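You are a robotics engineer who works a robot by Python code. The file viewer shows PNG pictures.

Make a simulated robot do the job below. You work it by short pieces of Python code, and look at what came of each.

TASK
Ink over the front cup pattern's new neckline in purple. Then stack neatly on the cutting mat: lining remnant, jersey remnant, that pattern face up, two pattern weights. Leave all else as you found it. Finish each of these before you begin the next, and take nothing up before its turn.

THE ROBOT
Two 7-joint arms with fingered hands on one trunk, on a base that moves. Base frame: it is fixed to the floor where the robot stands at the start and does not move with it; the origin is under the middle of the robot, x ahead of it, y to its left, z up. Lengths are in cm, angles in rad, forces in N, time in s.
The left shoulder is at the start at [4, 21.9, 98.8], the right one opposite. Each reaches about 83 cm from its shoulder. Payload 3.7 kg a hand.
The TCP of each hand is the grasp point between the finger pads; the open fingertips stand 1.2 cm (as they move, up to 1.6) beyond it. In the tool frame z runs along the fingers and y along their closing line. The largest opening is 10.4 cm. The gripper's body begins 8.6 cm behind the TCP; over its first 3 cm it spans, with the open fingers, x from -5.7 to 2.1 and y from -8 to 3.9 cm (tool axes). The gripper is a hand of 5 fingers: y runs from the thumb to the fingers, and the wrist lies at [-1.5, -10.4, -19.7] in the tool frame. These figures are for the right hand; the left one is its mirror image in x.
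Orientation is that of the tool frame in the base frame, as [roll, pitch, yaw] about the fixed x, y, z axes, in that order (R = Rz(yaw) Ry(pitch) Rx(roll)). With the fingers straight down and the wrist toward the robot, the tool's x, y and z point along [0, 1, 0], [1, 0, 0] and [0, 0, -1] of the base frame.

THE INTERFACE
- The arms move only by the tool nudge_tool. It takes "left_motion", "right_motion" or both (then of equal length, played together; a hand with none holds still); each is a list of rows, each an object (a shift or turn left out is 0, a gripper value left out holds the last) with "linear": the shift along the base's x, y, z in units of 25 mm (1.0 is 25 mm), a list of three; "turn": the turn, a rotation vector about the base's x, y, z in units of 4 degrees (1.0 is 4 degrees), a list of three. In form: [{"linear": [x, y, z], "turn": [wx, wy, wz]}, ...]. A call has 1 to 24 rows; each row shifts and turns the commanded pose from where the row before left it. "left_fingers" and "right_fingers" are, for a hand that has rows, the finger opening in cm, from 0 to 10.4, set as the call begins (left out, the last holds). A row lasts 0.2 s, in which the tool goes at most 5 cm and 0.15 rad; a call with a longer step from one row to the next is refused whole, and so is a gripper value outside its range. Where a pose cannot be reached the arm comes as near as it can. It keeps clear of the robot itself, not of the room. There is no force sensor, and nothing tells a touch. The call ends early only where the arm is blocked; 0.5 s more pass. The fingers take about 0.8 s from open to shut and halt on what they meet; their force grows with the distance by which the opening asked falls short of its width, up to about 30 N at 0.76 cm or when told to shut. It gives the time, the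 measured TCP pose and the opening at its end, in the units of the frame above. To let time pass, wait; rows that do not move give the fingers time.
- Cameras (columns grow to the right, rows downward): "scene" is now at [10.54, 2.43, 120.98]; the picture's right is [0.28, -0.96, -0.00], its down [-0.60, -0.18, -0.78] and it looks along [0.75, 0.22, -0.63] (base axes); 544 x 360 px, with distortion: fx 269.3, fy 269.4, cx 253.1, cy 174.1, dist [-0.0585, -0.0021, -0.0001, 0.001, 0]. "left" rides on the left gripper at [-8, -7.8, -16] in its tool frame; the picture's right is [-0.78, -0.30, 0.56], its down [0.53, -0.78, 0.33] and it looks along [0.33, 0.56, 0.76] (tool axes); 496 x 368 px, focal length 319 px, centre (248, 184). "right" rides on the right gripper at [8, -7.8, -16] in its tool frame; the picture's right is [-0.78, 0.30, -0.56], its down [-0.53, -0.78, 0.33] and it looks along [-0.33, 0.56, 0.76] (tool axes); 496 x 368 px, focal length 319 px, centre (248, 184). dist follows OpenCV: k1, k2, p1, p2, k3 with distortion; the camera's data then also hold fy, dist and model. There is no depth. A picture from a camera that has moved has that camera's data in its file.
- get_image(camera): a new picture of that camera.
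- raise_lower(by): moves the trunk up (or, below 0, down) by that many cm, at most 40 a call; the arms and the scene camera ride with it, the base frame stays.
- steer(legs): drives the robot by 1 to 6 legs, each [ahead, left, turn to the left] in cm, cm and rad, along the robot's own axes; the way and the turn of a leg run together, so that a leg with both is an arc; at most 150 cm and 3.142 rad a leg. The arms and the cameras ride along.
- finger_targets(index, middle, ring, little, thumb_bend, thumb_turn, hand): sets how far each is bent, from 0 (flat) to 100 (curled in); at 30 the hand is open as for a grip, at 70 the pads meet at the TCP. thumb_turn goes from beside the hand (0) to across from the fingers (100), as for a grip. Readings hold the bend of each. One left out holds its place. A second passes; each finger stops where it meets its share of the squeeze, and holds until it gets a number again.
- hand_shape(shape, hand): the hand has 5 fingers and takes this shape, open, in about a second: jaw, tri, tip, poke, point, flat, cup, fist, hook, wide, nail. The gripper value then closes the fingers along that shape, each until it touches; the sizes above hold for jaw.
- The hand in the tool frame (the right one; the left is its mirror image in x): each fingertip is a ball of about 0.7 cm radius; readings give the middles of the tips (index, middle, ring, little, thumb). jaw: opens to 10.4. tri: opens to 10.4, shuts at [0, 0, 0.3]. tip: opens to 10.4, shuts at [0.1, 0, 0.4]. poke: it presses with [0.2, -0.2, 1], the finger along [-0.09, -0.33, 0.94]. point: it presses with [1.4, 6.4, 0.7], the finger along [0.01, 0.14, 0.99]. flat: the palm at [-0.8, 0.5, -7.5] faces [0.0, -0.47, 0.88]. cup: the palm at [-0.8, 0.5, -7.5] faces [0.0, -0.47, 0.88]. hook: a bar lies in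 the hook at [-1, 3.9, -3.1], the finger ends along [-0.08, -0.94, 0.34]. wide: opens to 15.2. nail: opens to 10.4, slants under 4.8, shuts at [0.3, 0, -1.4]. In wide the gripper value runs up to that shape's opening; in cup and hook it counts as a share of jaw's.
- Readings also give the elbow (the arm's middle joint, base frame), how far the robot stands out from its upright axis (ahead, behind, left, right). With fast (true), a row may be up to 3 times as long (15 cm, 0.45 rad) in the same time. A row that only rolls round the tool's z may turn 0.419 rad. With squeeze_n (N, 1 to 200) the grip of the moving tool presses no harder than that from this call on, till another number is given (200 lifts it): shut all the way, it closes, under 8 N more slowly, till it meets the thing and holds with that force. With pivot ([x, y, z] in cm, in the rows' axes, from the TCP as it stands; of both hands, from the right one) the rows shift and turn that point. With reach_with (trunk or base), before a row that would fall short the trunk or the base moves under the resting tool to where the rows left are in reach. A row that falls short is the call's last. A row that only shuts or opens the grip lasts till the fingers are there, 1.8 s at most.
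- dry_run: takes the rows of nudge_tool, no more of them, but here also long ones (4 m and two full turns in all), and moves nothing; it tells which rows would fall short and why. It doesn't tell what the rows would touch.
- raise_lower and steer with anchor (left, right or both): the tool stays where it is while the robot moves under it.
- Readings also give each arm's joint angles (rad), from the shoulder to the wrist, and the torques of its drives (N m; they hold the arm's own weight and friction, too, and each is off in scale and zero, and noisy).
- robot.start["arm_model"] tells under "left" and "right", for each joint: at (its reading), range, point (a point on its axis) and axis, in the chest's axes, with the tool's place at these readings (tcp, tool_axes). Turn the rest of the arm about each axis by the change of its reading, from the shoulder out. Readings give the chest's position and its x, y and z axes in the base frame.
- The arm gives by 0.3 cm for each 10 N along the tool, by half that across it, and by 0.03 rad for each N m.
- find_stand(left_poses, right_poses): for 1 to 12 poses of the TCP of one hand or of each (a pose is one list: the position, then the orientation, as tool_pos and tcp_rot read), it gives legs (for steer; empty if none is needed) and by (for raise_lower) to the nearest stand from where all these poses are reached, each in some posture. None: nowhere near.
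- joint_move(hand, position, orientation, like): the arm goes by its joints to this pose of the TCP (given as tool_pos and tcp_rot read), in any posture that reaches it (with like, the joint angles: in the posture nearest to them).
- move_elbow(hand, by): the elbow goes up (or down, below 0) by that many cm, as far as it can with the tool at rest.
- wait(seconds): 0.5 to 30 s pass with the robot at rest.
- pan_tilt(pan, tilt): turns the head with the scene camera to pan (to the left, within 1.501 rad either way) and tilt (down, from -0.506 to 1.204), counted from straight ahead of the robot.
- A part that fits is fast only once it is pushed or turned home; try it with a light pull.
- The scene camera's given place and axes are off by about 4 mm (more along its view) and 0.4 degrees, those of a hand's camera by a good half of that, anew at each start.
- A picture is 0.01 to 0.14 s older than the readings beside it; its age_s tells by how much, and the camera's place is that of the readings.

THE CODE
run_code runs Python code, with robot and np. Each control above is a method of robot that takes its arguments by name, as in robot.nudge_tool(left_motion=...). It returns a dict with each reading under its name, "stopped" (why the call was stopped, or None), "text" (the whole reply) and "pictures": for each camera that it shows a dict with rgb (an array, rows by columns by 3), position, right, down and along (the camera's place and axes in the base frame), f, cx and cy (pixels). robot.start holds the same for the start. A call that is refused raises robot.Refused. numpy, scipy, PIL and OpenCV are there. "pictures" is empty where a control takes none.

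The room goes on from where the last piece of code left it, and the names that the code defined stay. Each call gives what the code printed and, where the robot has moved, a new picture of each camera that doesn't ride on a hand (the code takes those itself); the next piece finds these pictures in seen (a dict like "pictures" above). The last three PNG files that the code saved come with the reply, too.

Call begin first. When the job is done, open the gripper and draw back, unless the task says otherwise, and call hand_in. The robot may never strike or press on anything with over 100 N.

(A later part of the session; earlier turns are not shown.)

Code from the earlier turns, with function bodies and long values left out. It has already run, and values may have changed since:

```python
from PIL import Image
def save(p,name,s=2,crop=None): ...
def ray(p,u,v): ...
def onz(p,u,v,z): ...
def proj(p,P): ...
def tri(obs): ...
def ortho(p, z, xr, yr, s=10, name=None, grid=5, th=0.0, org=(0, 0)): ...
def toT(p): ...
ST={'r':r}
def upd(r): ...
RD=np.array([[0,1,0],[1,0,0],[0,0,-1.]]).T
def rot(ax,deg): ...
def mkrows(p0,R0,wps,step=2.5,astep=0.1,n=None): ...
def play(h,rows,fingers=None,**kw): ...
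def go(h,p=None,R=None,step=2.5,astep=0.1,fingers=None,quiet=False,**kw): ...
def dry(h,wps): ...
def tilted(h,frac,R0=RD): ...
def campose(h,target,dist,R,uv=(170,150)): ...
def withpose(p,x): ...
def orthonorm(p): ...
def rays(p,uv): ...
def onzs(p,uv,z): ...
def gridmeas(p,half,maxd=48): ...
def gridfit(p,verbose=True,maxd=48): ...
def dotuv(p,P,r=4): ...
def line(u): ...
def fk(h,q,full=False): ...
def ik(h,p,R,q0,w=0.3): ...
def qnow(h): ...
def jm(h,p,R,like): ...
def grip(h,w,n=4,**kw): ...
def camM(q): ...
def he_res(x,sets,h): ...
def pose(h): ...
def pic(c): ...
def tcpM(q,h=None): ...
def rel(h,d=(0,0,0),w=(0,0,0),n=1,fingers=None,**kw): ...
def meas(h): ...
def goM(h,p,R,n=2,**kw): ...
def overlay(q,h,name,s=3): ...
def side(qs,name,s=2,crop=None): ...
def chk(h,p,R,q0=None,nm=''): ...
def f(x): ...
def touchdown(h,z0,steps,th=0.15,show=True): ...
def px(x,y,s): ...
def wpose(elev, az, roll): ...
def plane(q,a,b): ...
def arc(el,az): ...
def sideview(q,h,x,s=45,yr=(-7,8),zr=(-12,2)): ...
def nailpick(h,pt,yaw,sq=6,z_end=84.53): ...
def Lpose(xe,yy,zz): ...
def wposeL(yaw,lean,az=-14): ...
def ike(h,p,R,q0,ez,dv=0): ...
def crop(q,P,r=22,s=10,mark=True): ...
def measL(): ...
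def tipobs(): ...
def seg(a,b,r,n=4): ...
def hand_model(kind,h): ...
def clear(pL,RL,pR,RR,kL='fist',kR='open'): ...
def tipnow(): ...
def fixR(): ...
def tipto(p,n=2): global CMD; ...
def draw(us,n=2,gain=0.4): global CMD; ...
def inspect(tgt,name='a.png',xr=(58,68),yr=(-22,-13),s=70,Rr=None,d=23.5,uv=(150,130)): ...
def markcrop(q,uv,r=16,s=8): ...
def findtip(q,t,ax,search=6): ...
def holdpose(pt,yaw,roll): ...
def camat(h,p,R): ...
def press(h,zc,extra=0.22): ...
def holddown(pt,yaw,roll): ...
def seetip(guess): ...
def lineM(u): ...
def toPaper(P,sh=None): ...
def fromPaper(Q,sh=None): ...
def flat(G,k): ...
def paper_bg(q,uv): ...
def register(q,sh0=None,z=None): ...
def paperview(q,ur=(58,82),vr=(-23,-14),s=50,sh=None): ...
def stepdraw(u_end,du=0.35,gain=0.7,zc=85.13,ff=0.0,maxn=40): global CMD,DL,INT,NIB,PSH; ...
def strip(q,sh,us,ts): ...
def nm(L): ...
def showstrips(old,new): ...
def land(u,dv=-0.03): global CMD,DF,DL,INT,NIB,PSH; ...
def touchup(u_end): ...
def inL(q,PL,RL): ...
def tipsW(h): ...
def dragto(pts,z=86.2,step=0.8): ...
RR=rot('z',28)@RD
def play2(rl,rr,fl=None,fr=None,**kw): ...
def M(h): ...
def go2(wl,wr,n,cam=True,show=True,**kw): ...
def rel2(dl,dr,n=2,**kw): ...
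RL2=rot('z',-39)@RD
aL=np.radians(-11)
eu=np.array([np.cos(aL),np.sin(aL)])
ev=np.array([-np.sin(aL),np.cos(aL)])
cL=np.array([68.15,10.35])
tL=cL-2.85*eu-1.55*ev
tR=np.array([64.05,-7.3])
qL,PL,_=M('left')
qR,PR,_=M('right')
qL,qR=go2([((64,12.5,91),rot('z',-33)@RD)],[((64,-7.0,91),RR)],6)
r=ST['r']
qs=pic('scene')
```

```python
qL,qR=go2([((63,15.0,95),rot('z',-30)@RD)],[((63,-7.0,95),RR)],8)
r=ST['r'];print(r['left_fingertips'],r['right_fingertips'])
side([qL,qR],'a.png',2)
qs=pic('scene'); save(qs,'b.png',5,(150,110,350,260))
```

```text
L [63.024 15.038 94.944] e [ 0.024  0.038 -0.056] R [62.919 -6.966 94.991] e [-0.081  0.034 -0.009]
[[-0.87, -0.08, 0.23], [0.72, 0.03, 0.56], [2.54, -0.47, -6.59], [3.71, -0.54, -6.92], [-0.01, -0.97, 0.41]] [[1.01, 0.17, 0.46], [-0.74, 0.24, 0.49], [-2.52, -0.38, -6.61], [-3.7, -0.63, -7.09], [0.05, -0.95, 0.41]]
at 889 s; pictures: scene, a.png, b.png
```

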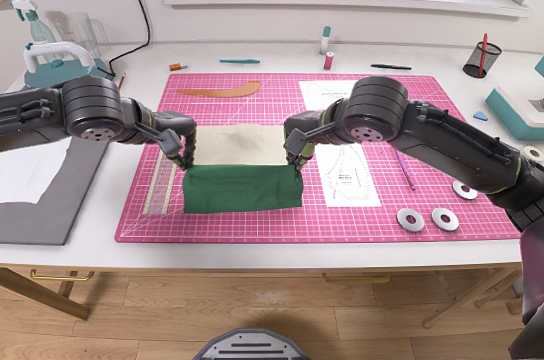

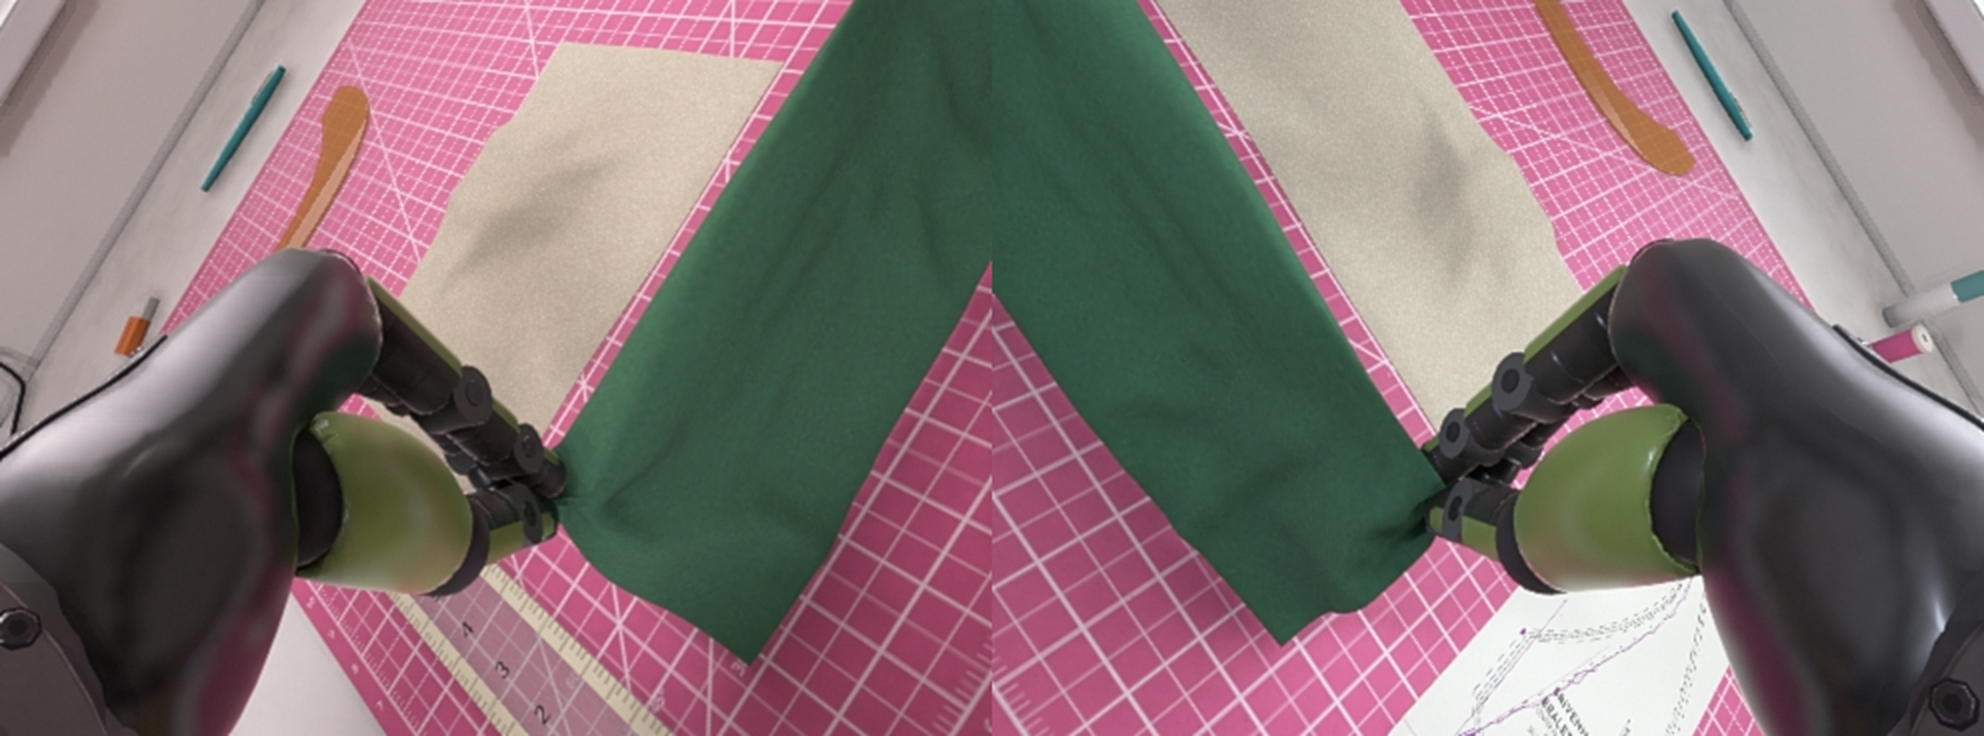

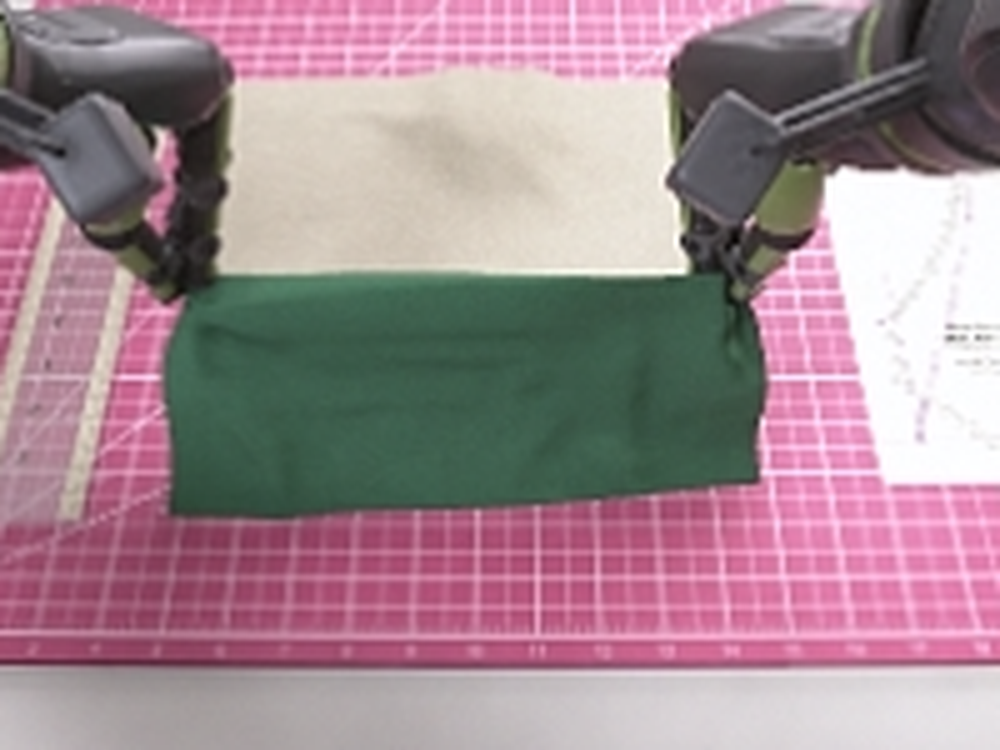

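```python
def scn():
    q=pic('scene'); q['position']=q['position']+SCO[0]
    q=withpose(orthonorm(q),np.r_[0,0,0,SCO[1]])
    return q
q=gridfit(pic('scene'),maxd=70)
a=onz(qL,374.8,331.3,85.42); b=onz(qR,144.8,322.3,85.42); print(a,b,np.linalg.norm(a-b))
print(proj(q,a),proj(q,b),'seen',(150+171/5-.4,110+516/5-.4),(150+758/5-.4,110+481/5-.4))
qL,qR=go2([((64,16.5,100.5),rot('z',-30)@RD)],[((64,-5.2,100.5),RR)],8)
side([qL,qR],'a.png',2)
qs=pic('scene'); save(qs,'b.png',5,(150,110,350,260))
```

```text
n 255 inl 255 med 0.0089 dp [ 0.104 -3.162  0.017] dr deg [-0.12  0.18 -0.31]
[56.858 16.34  85.42 ] [58.495 -9.04  85.42 ] 25.432871707816783
[171.698 212.242] [289.852 205.74 ] seen (183.79999999999998, 212.79999999999998) (301.20000000000005, 205.79999999999998)
L [ 64.061  16.527 100.565] e [0.061 0.027 0.065] R [ 64.108  -5.242 100.497] e [ 0.108 -0.042 -0.003]
at 897 s; pictures: scene, a.png, b.png
```

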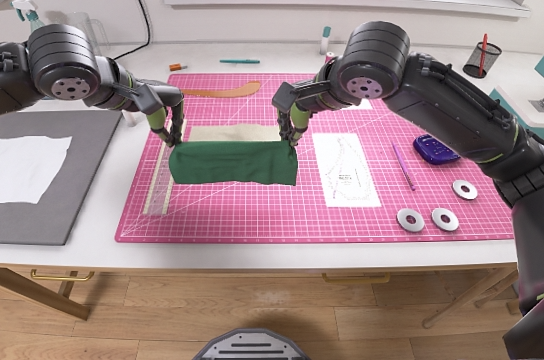

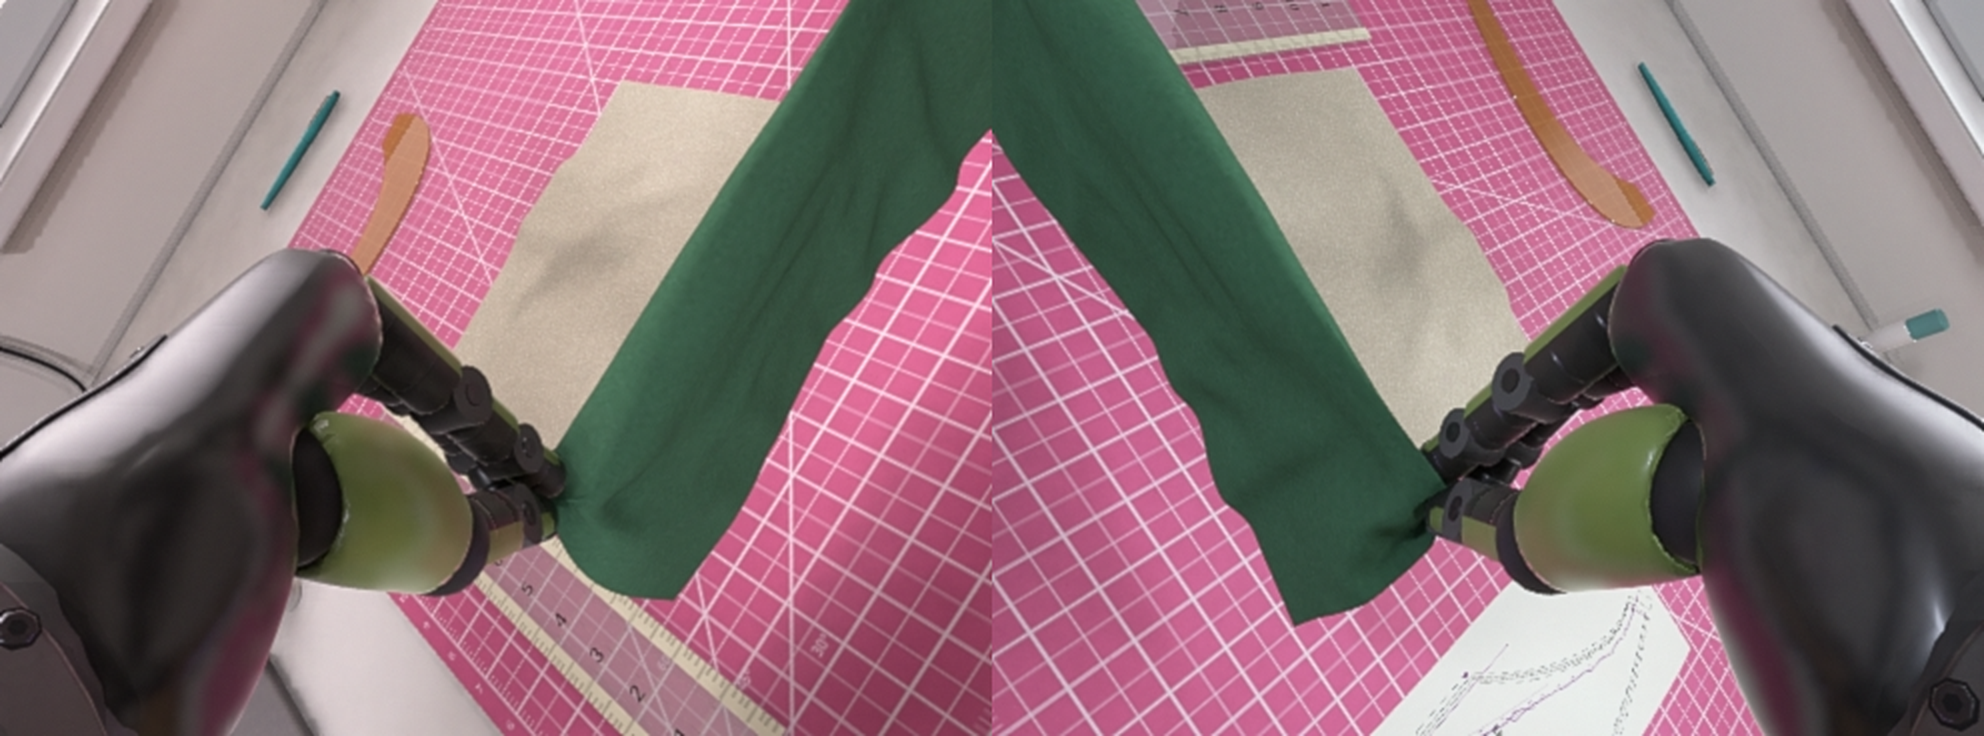

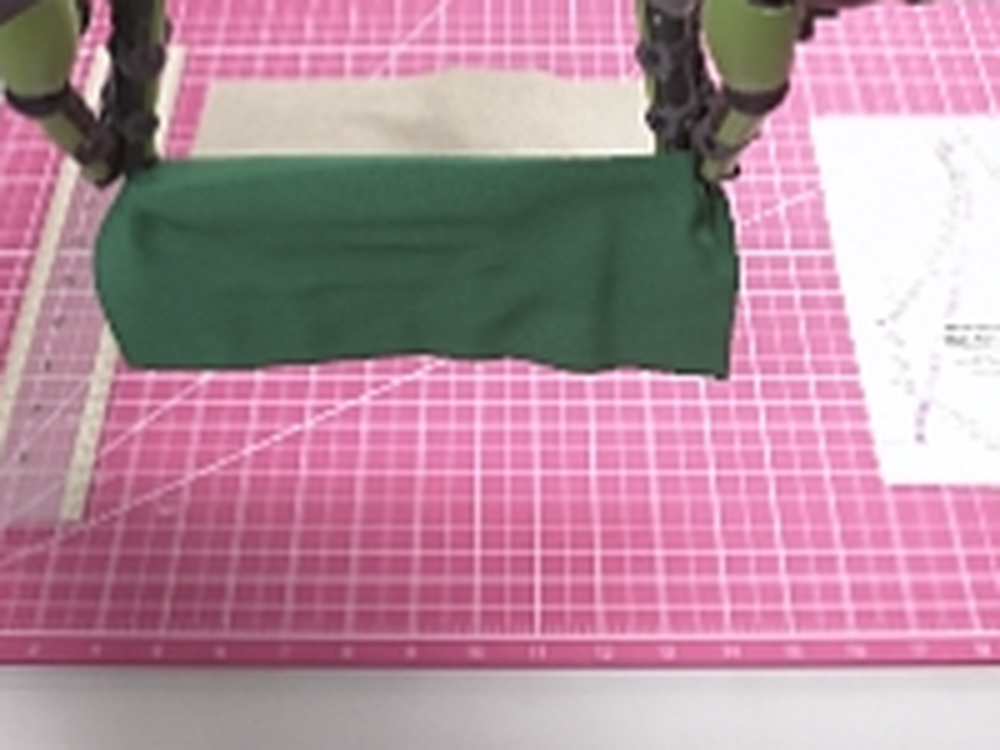

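```python
RL3=rot('z',-29)@RD
path=[(66.5,99.5),(68.5,97.5),(71,95.5),(73.5,93.7),(76,92)]
qL,qR=go2([((u,16.7,z),RL3) for u,z in path],[((u,-5.3,z),RR) for u,z in path],3)
side([qL,qR],'a.png',2)
qs=pic('scene'); save(qs,'b.png',5,(150,90,350,240))
```

```text
L [75.98  16.718 91.961] e [-0.02   0.018 -0.039] R [75.982 -5.382 91.914] e [-0.018 -0.082 -0.086]
at 904 s; pictures: scene, a.png, b.png
```

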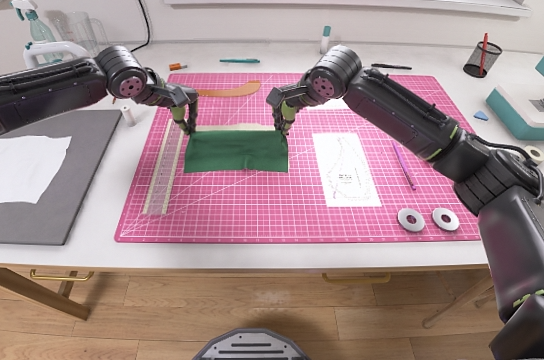

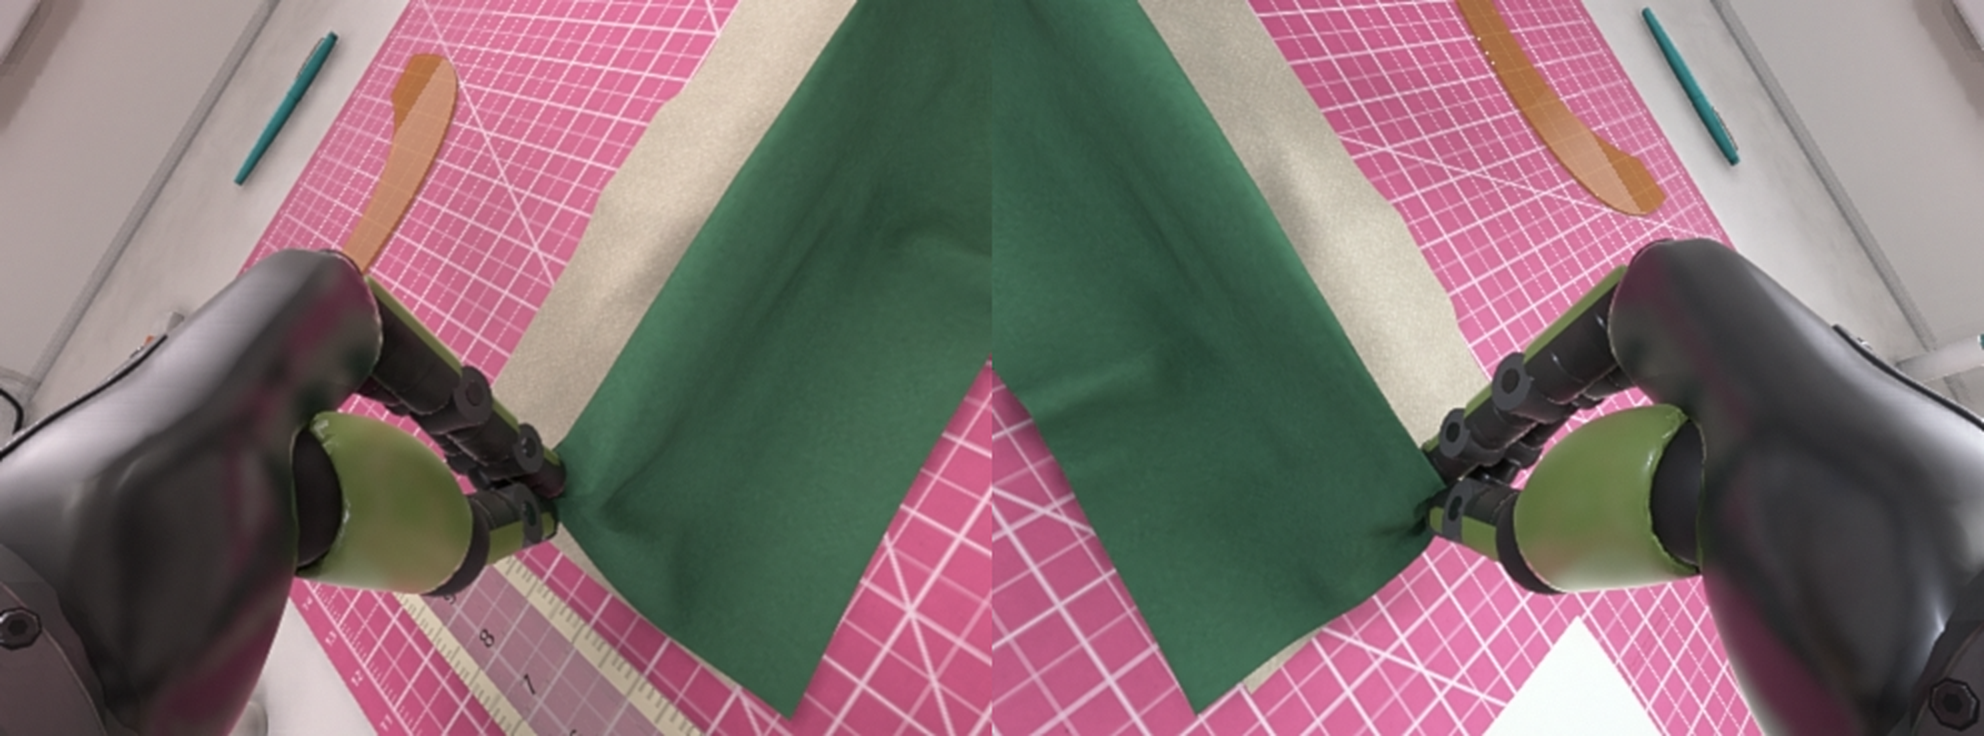

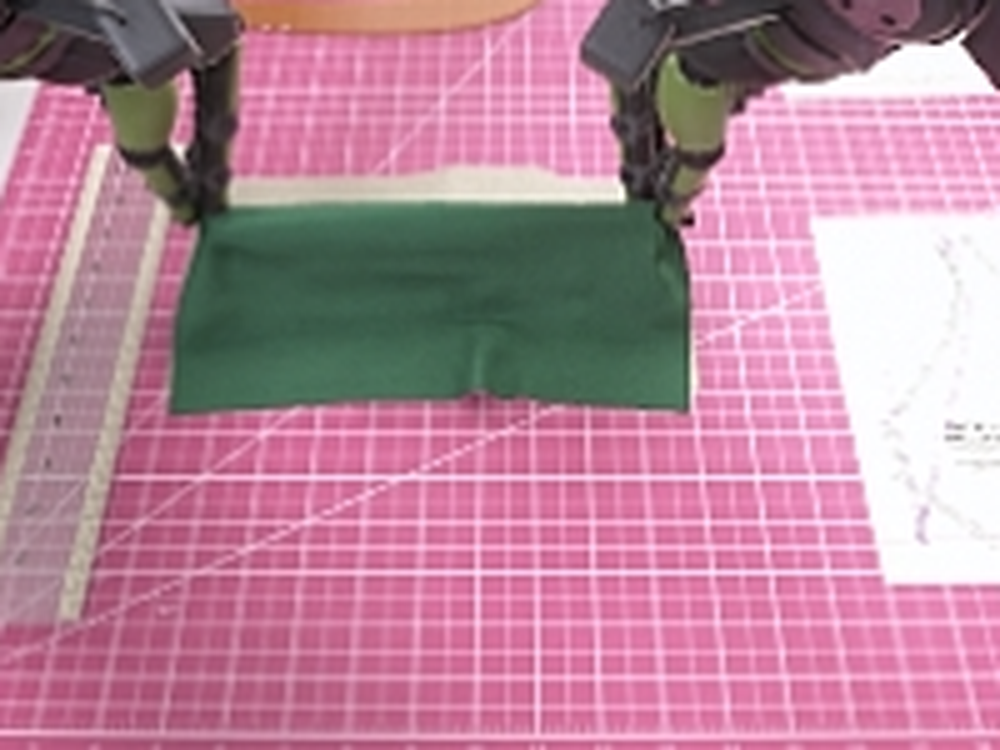

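```python
print(onz(qL,396,359.5,85.42),onz(qR,102.3,357.3,85.42),'lining corner',onz(qR,129.5,346.5,85.42))
path=[(78.3,90.3),(80.3,88.7)]
qL,qR=go2([((u,16.85,z),RL3) for u,z in path],[((u,-5.5,z),RR) for u,z in path],4)
side([qL,qR],'a.png',2)
qs=pic('scene'); save(qs,'b.png',5,(150,90,350,240))
```

```text
[67.523 17.963 85.42 ] [67.853 -6.779 85.42 ] lining corner [69.318 -7.366 85.42 ]
L [80.316 16.857 88.635] e [ 0.016  0.007 -0.065] R [80.336 -5.285 88.677] e [ 0.036  0.215 -0.023]
at 907 s; pictures: scene, a.png, b.png
```

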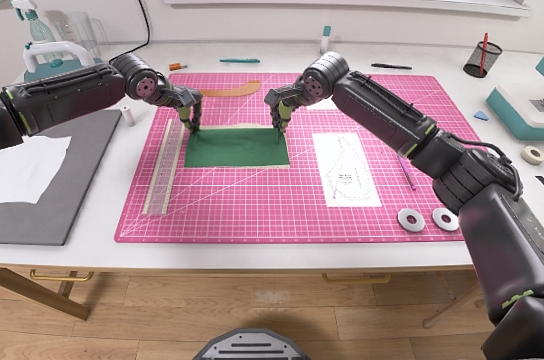

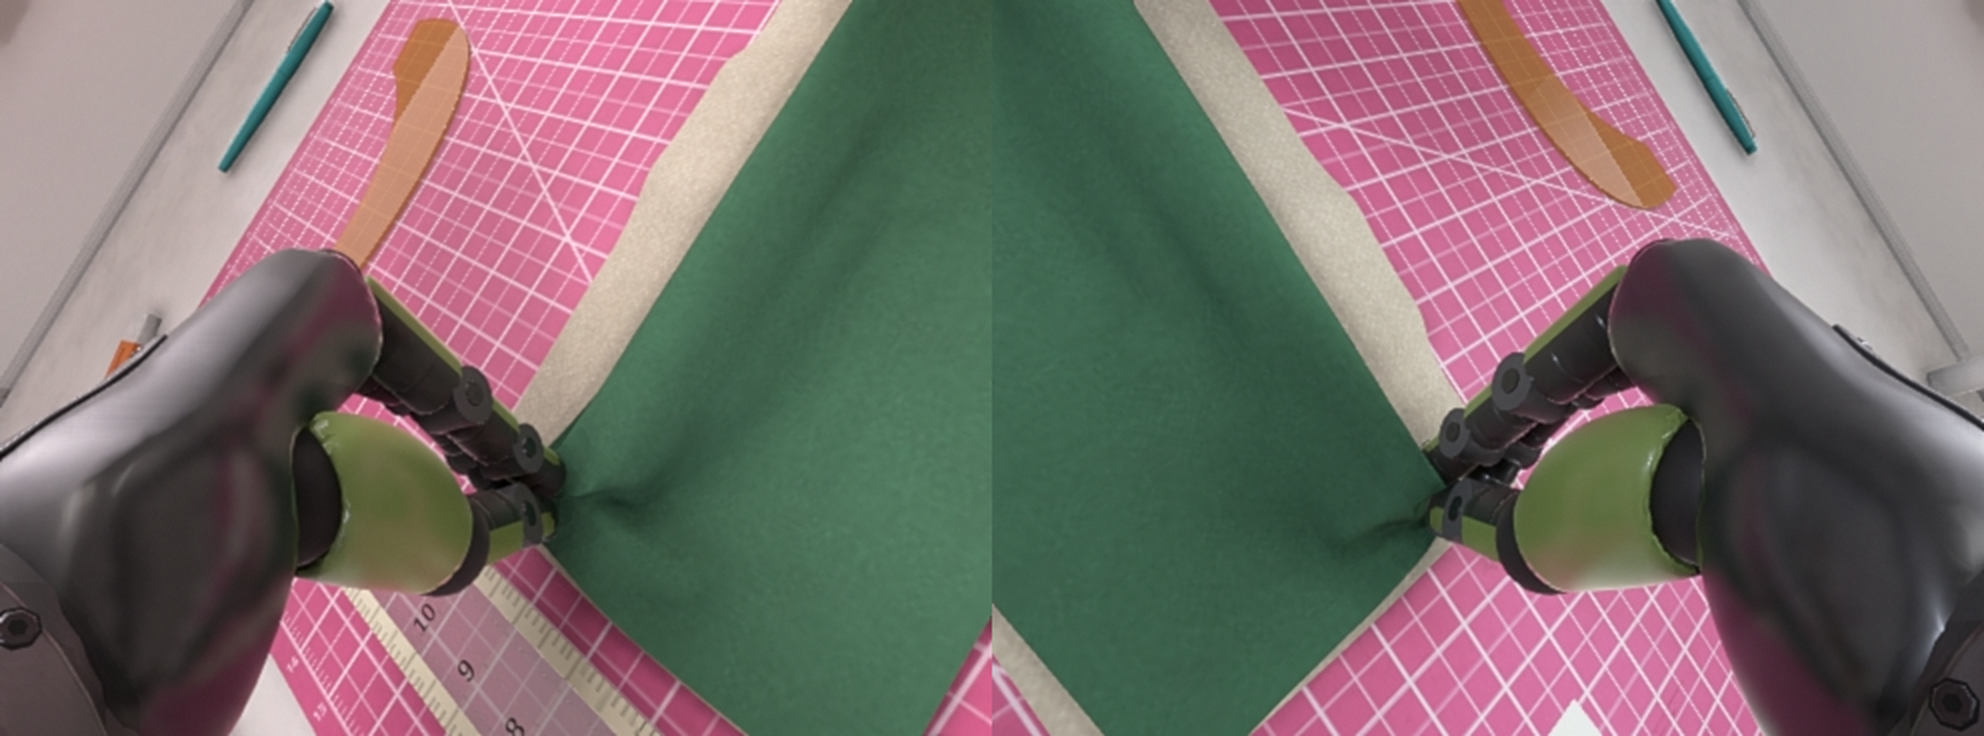

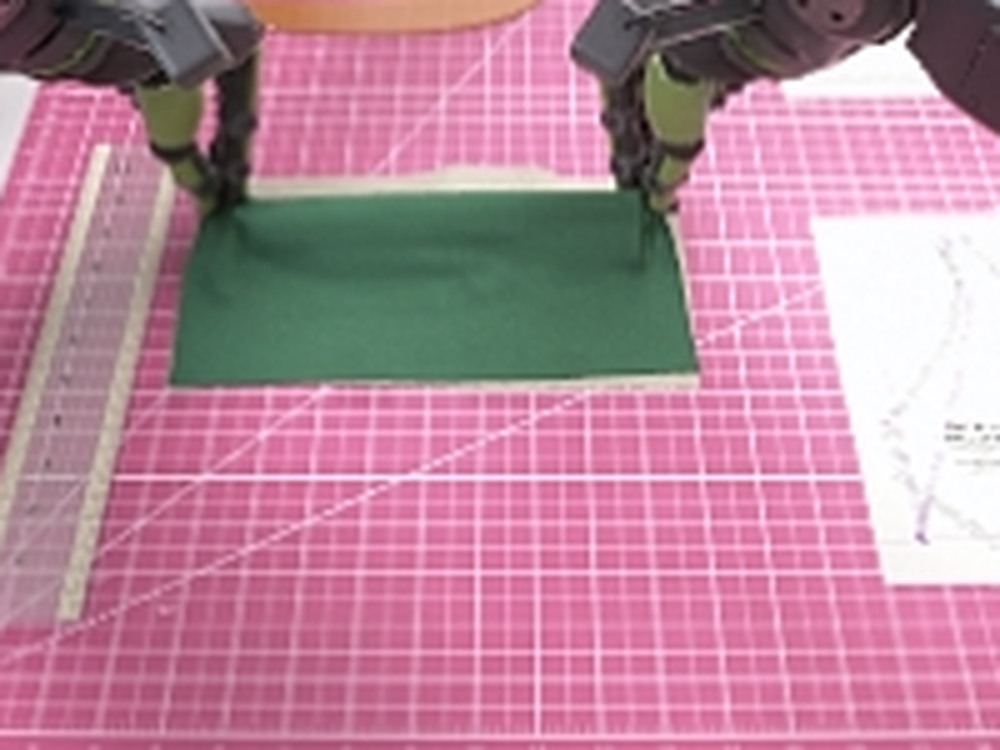

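```python
qL,qR=go2([((80.6,16.9,87.2),RL3)],[((80.1,-5.6,87.2),RR)],4)
qL,qR=go2([((80.6,16.9,86.7),RL3)],[((80.1,-5.6,86.7),RR)],3)
q0=(qL,qR)
for w in (0.7,1.4,2.1,2.8):
    r=rel2((0.31,0,0),(0.33,0,0),n=2,fl=w,fr=w)
    print(r['left_grip_width'],r['right_grip_width'])
qL,PL,_=M('left'); qR,PR,_=M('right'); print(PL,PR)
side(q0,'c.png',2)
side([qL,qR],'a.png',2)
qs=pic('scene'); save(qs,'b.png',5,(150,90,350,240))
```

```text
L [80.588 16.867 87.312] e [-0.012 -0.033  0.112] R [80.171 -5.669 87.152] e [ 0.071 -0.069 -0.048]
L [80.558 16.843 86.675] e [-0.042 -0.057 -0.025] R [80.102 -5.647 86.768] e [ 0.002 -0.047  0.068]
0.96 1.01
1.34 1.35
2.09 2.13
2.8 2.78
[81.801 16.8   86.677] [81.399 -5.609 86.828]
at 915 s; pictures: scene, c.png, a.png, b.png
```

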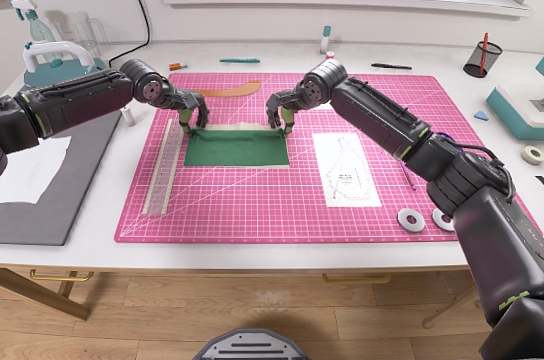

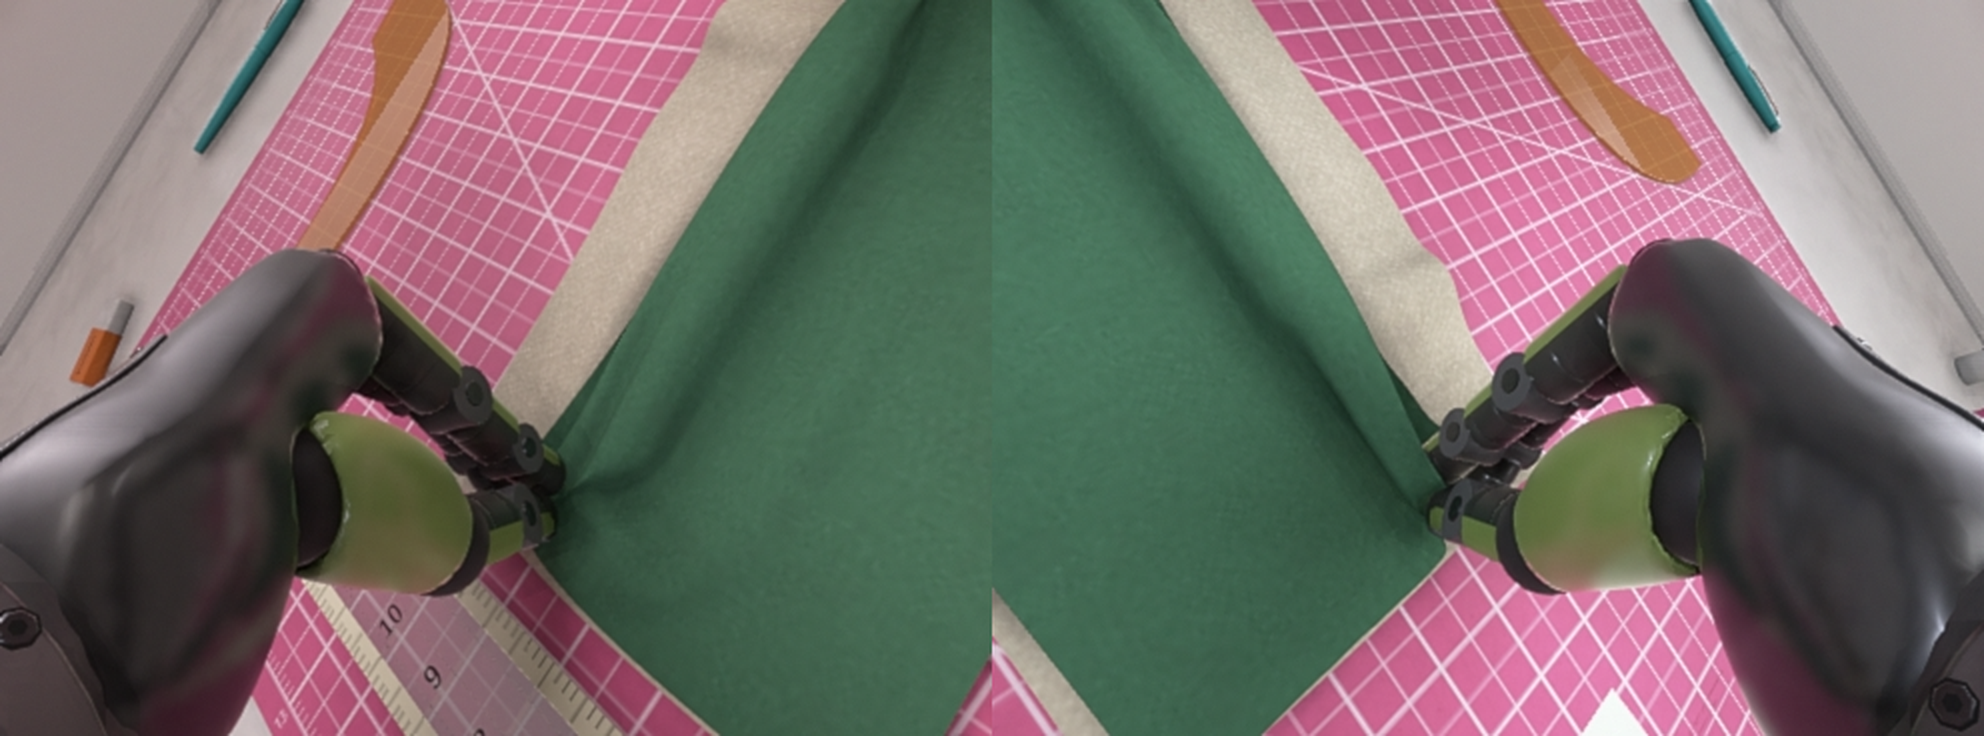

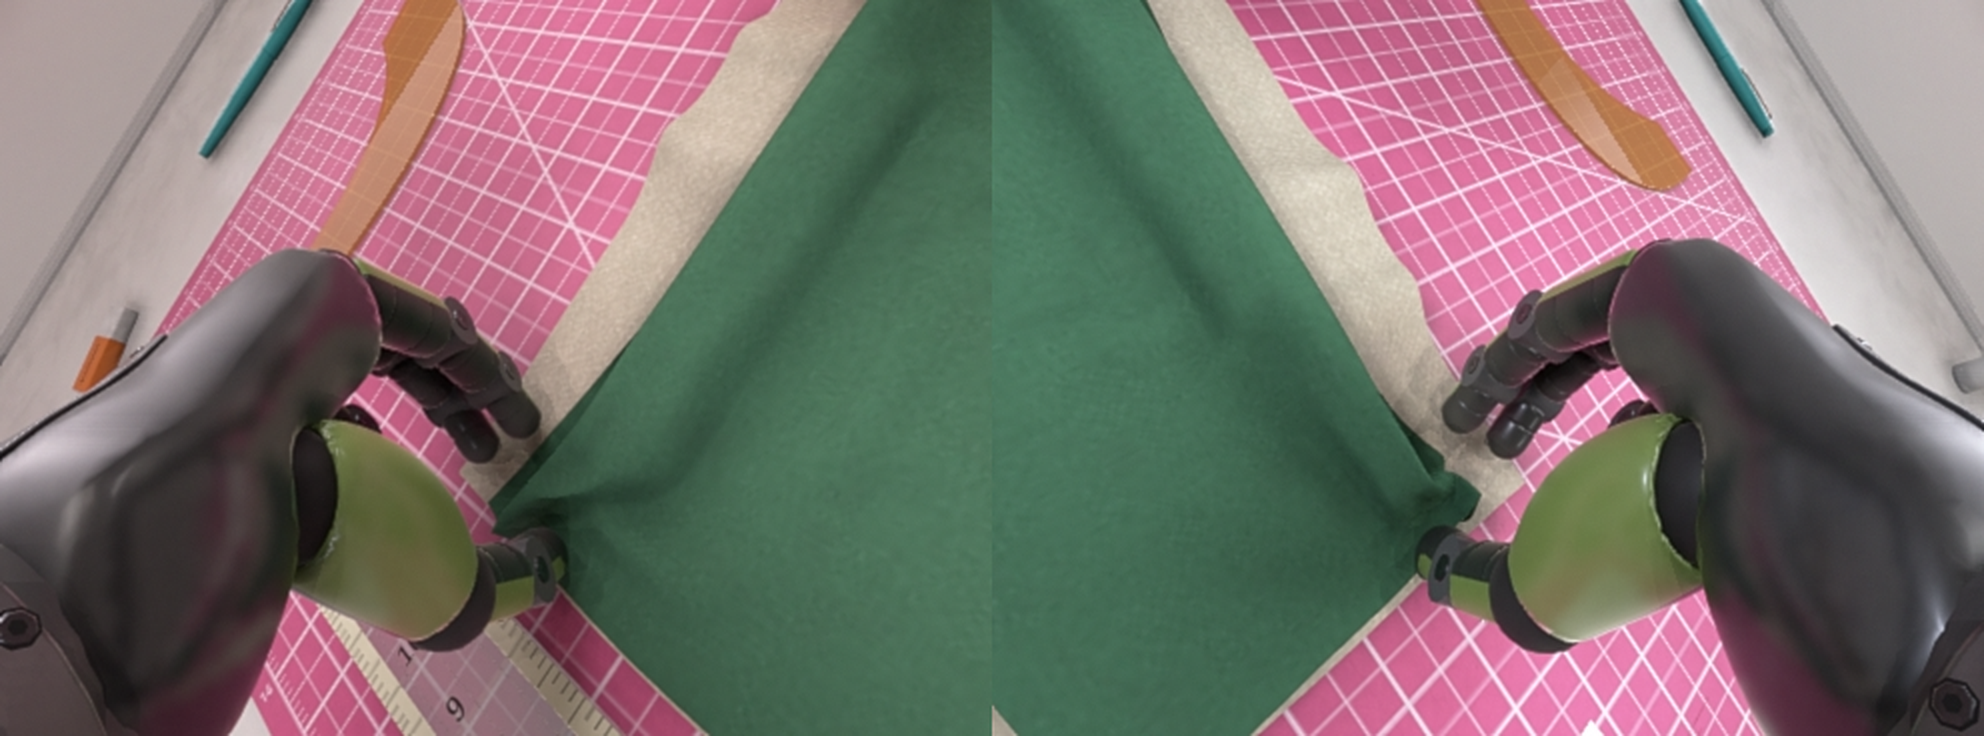

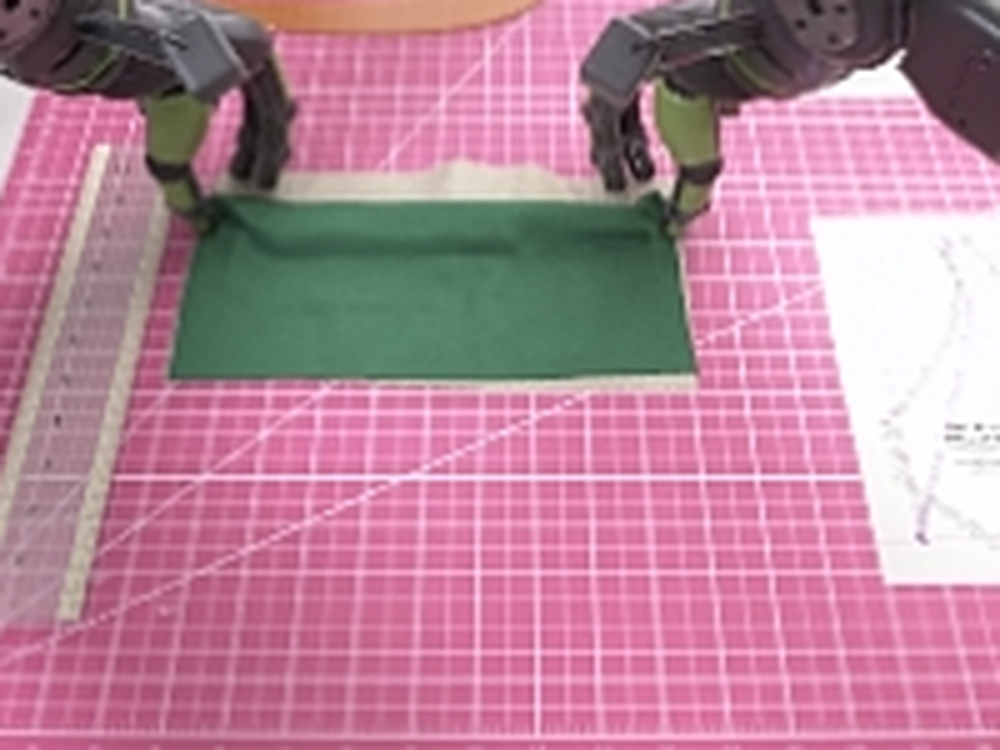

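```python
rel2((0,0,0.8),(0,0,0.8),n=3)
rel2((0,0,3),(0,0,3),n=3)
qL,qR=go2([((80,25,94),rot('z',-65)@RD)],[((80,-14,94),rot('z',60)@RD)],8)
side([qL,qR],'a.png',2)
a=ortho(qL,85.55,(64,90),(-12,22),24,grid=2); b=ortho(qR,85.55,(64,90),(-12,22),24,grid=2)
Image.fromarray(np.hstack([a,b])).save('c.png')
qs=pic('scene'); save(qs,'b.png',5,(150,90,350,240))
```

```text
L [79.978 24.987 93.988] e [-0.022 -0.013 -0.012] R [ 80.323 -14.051  93.932] e [ 0.323 -0.051 -0.068]
at 919 s; pictures: scene, a.png, c.png, b.png
```

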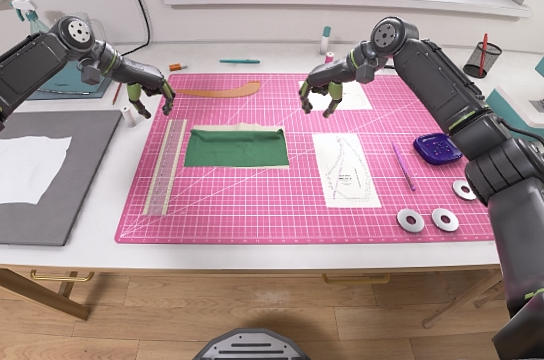

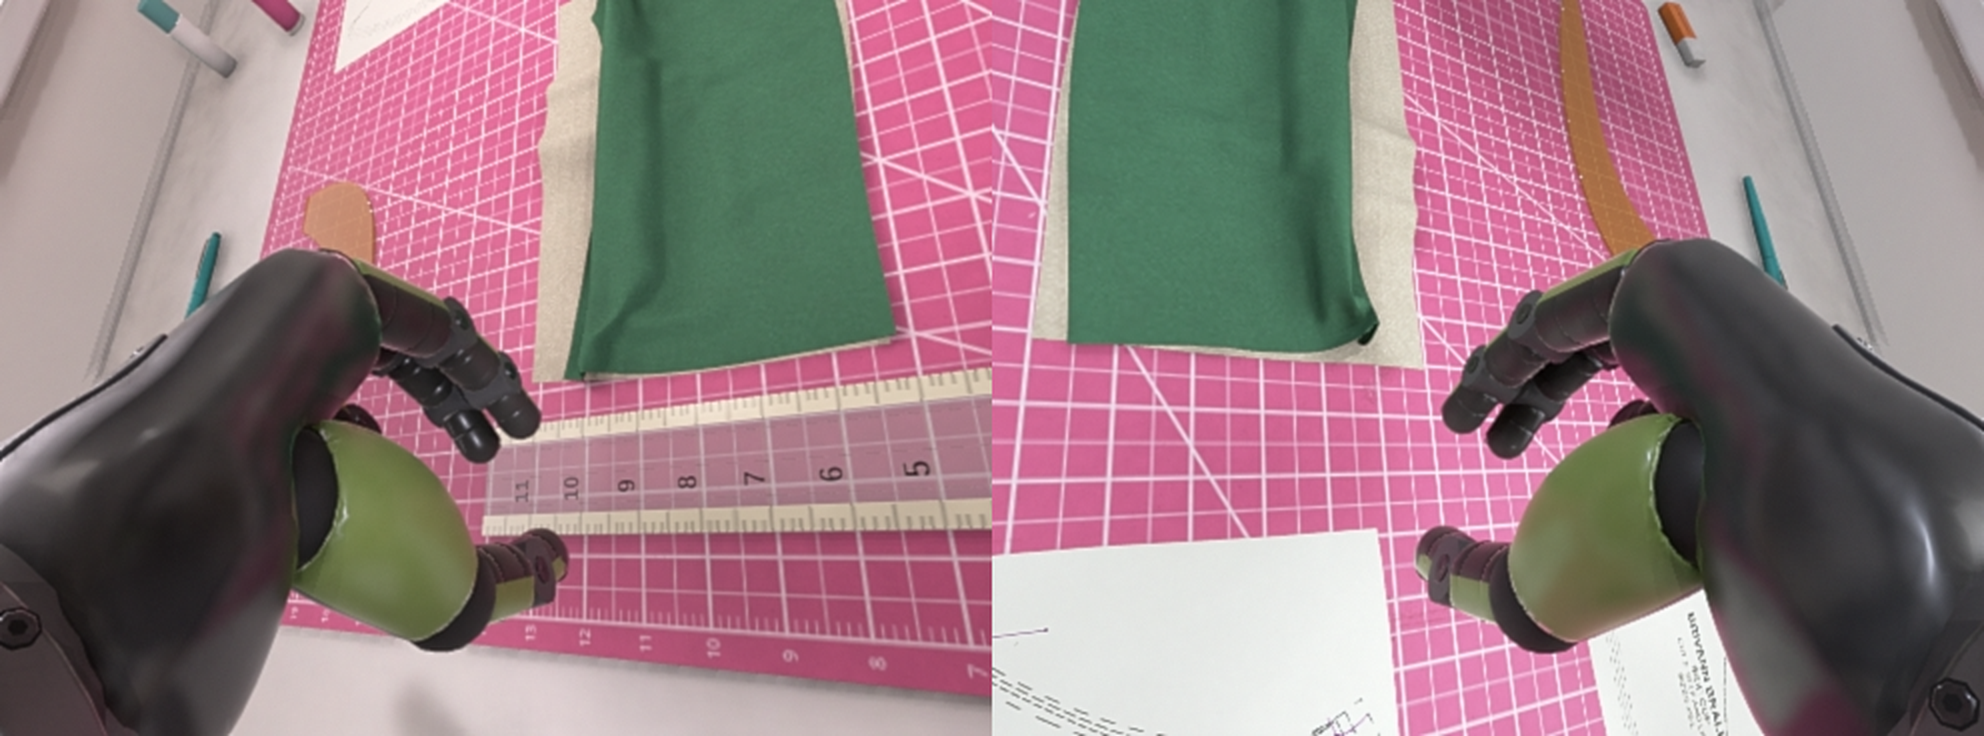

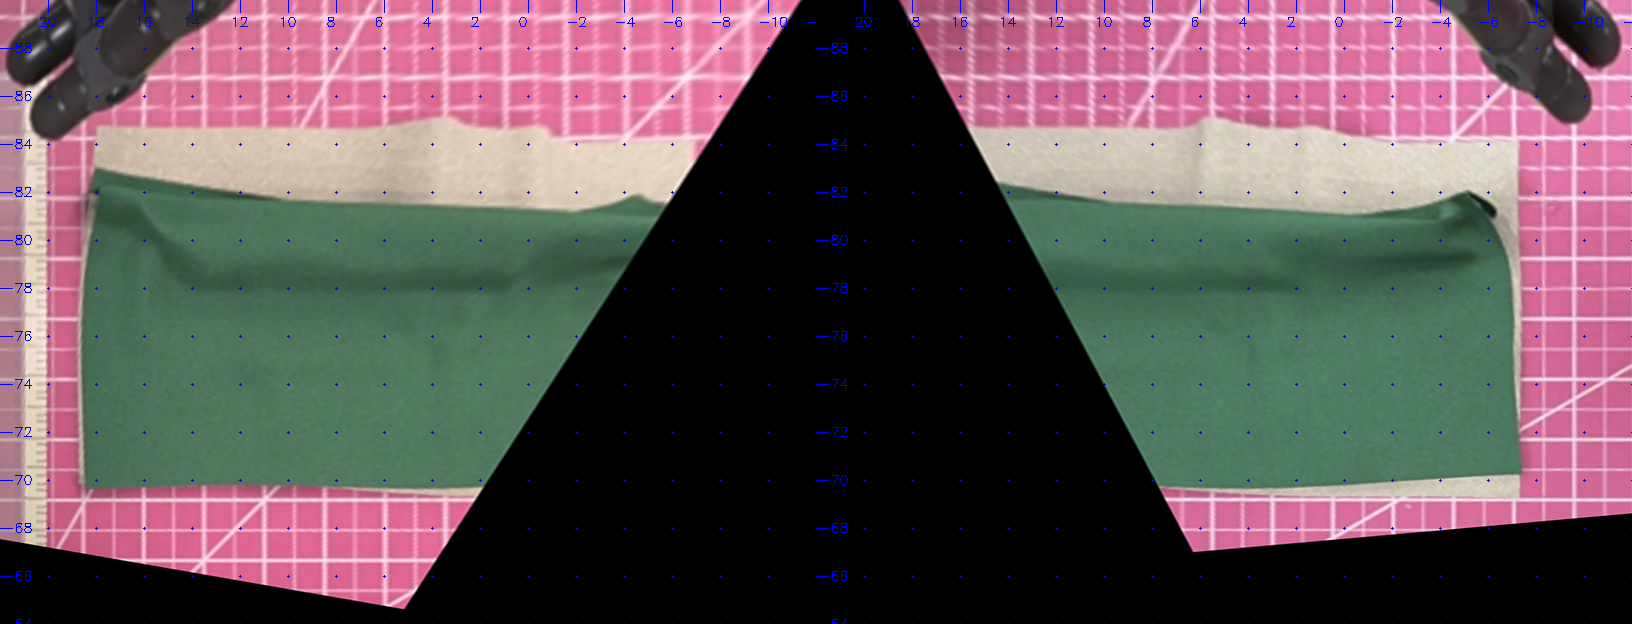

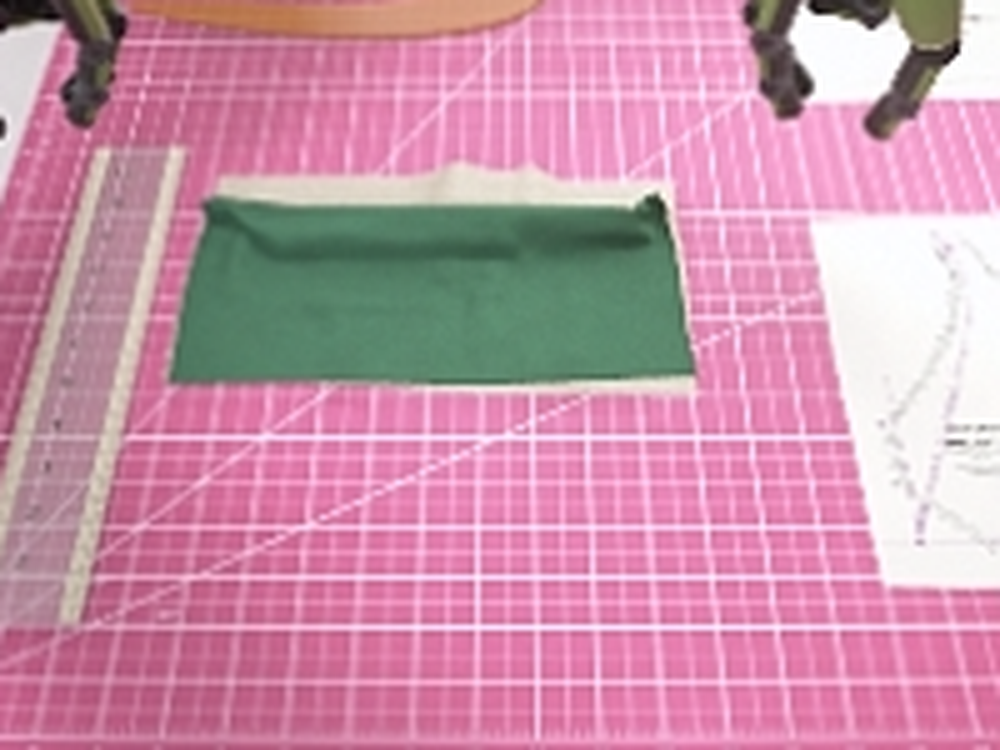

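```python
RLq=rot('z',-55)@RD; RRq=rot('z',60)@RD
pl=np.array([83.6,7.5,86.45]); pr=np.array([71.3,5.8,86.62])
chk('left',pl,RLq); chk('right',pr,RRq); chk('right',pr+[-18,0,0],RRq)
print(clear(pl,RLq,pr,RRq,'fist','fist'),clear(pl,RLq,pr+[0,-3,4],RRq,'fist','fist'))
RLq2=rot('z',-70)@RD; chk('left',pl,RLq2); print(clear(pl,RLq2,pr,RRq,'fist','fist'))
RLq2=rot('z',-80)@RD; chk('left',pl,RLq2); print(clear(pl,RLq2,pr,RRq,'fist','fist'))
```

```text
left [ 1.41  0.25 -1.55  0.79  1.8  -0.87 -0.56] 0.0 elbow [ 52.8  29.9 110.2]
 right [ 1.07  0.29 -1.11  1.44  1.09 -1.13 -0.07] 0.01 elbow [ 49.7 -27.3 101.3]
 right [ 0.78  0.4  -1.08  2.15  0.75 -1.41  0.35] 0.01 elbow [ 43.9 -30.7  94.8]
1.2810091549454103 1.5439484843954634
 left [ 1.39  0.11 -1.45  0.46  1.95 -1.08 -1.05] 0.02 elbow [ 53.3  25.6 109.9]
0.973483889042611
 left [ 1.41 -0.03 -1.4   0.15  2.01 -1.23 -1.37] 0.65 elbow [ 53.3  21.  110.5]
0.8318178707459185
at 919 s; pictures: none, as the robot has not moved
```

```python
def hm2(h,w=1.0):
    S=[]; y=w/2+0.7
    for x in (0.8,-0.9,-2.7,-4.4):
        S+=seg((x,2.7,-8.2),(x,2.2+y*0.55,-3.8),1.1)+seg((x,2.2+y*0.55,-3.8),(x,y,0.4),0.9)
        S+=seg((x*.8-.3,2,-8.6),(x*.4-.9,-4,-13),1.8)
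    S+=seg((0.8,-3,-11),(0.3,-2.6-y*0.3,-6.5),2.0)+seg((0.3,-2.6-y*0.3,-6.5),(0,-y,0.3),1.0)+seg((-1.5,-4,-13),(-1.5,-10.4,-19.7),3.8)+[(7.9,-8,-16.5,2.8)]+[(-1.5,-10.4,-19.7,4.6)]
    S=np.array(S)
    if h=='left': S[:,0]*=-1
    return S
def clear2(pL,RL,pR,RR,wl=1,wr=1):
    A=hm2('left',wl);B=hm2('right',wr); a=pL+A[:,:3]@RL.T; b=pR+B[:,:3]@RR.T
    return round((np.linalg.norm(a[:,None]-b[None],axis=2)-A[:,3:]-B[:,3]).min(),2)
for yl in (-45,-55,-65):
  for yr in (45,60,75):
    print(yl,yr,[clear2(np.array([83.6,vl,86.45]),rot('z',yl)@RD,np.array([71.3,vr,86.6]),rot('z',yr)@RD) for vl,vr in ((7.5,5.8),(8.5,4.5),(9.5,4))])
```

```text
-45 45 [np.float64(0.56), np.float64(2.49), np.float64(3.83)]
-45 60 [np.float64(0.48), np.float64(2.51), np.float64(3.86)]
-45 75 [np.float64(0.32), np.float64(2.39), np.float64(3.8)]
-55 45 [np.float64(2.24), np.float64(4.18), np.float64(5.12)]
-55 60 [np.float64(2.23), np.float64(4.18), np.float64(4.99)]
-55 75 [np.float64(2.09), np.float64(3.89), np.float64(4.96)]
-65 45 [np.float64(4.0), np.float64(5.38), np.float64(6.25)]
-65 60 [np.float64(3.64), np.float64(5.01), np.float64(5.5)]
-65 75 [np.float64(3.13), np.float64(4.41), np.float64(5.26)]
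at 919 s; pictures: none, as the robot has not moved
```

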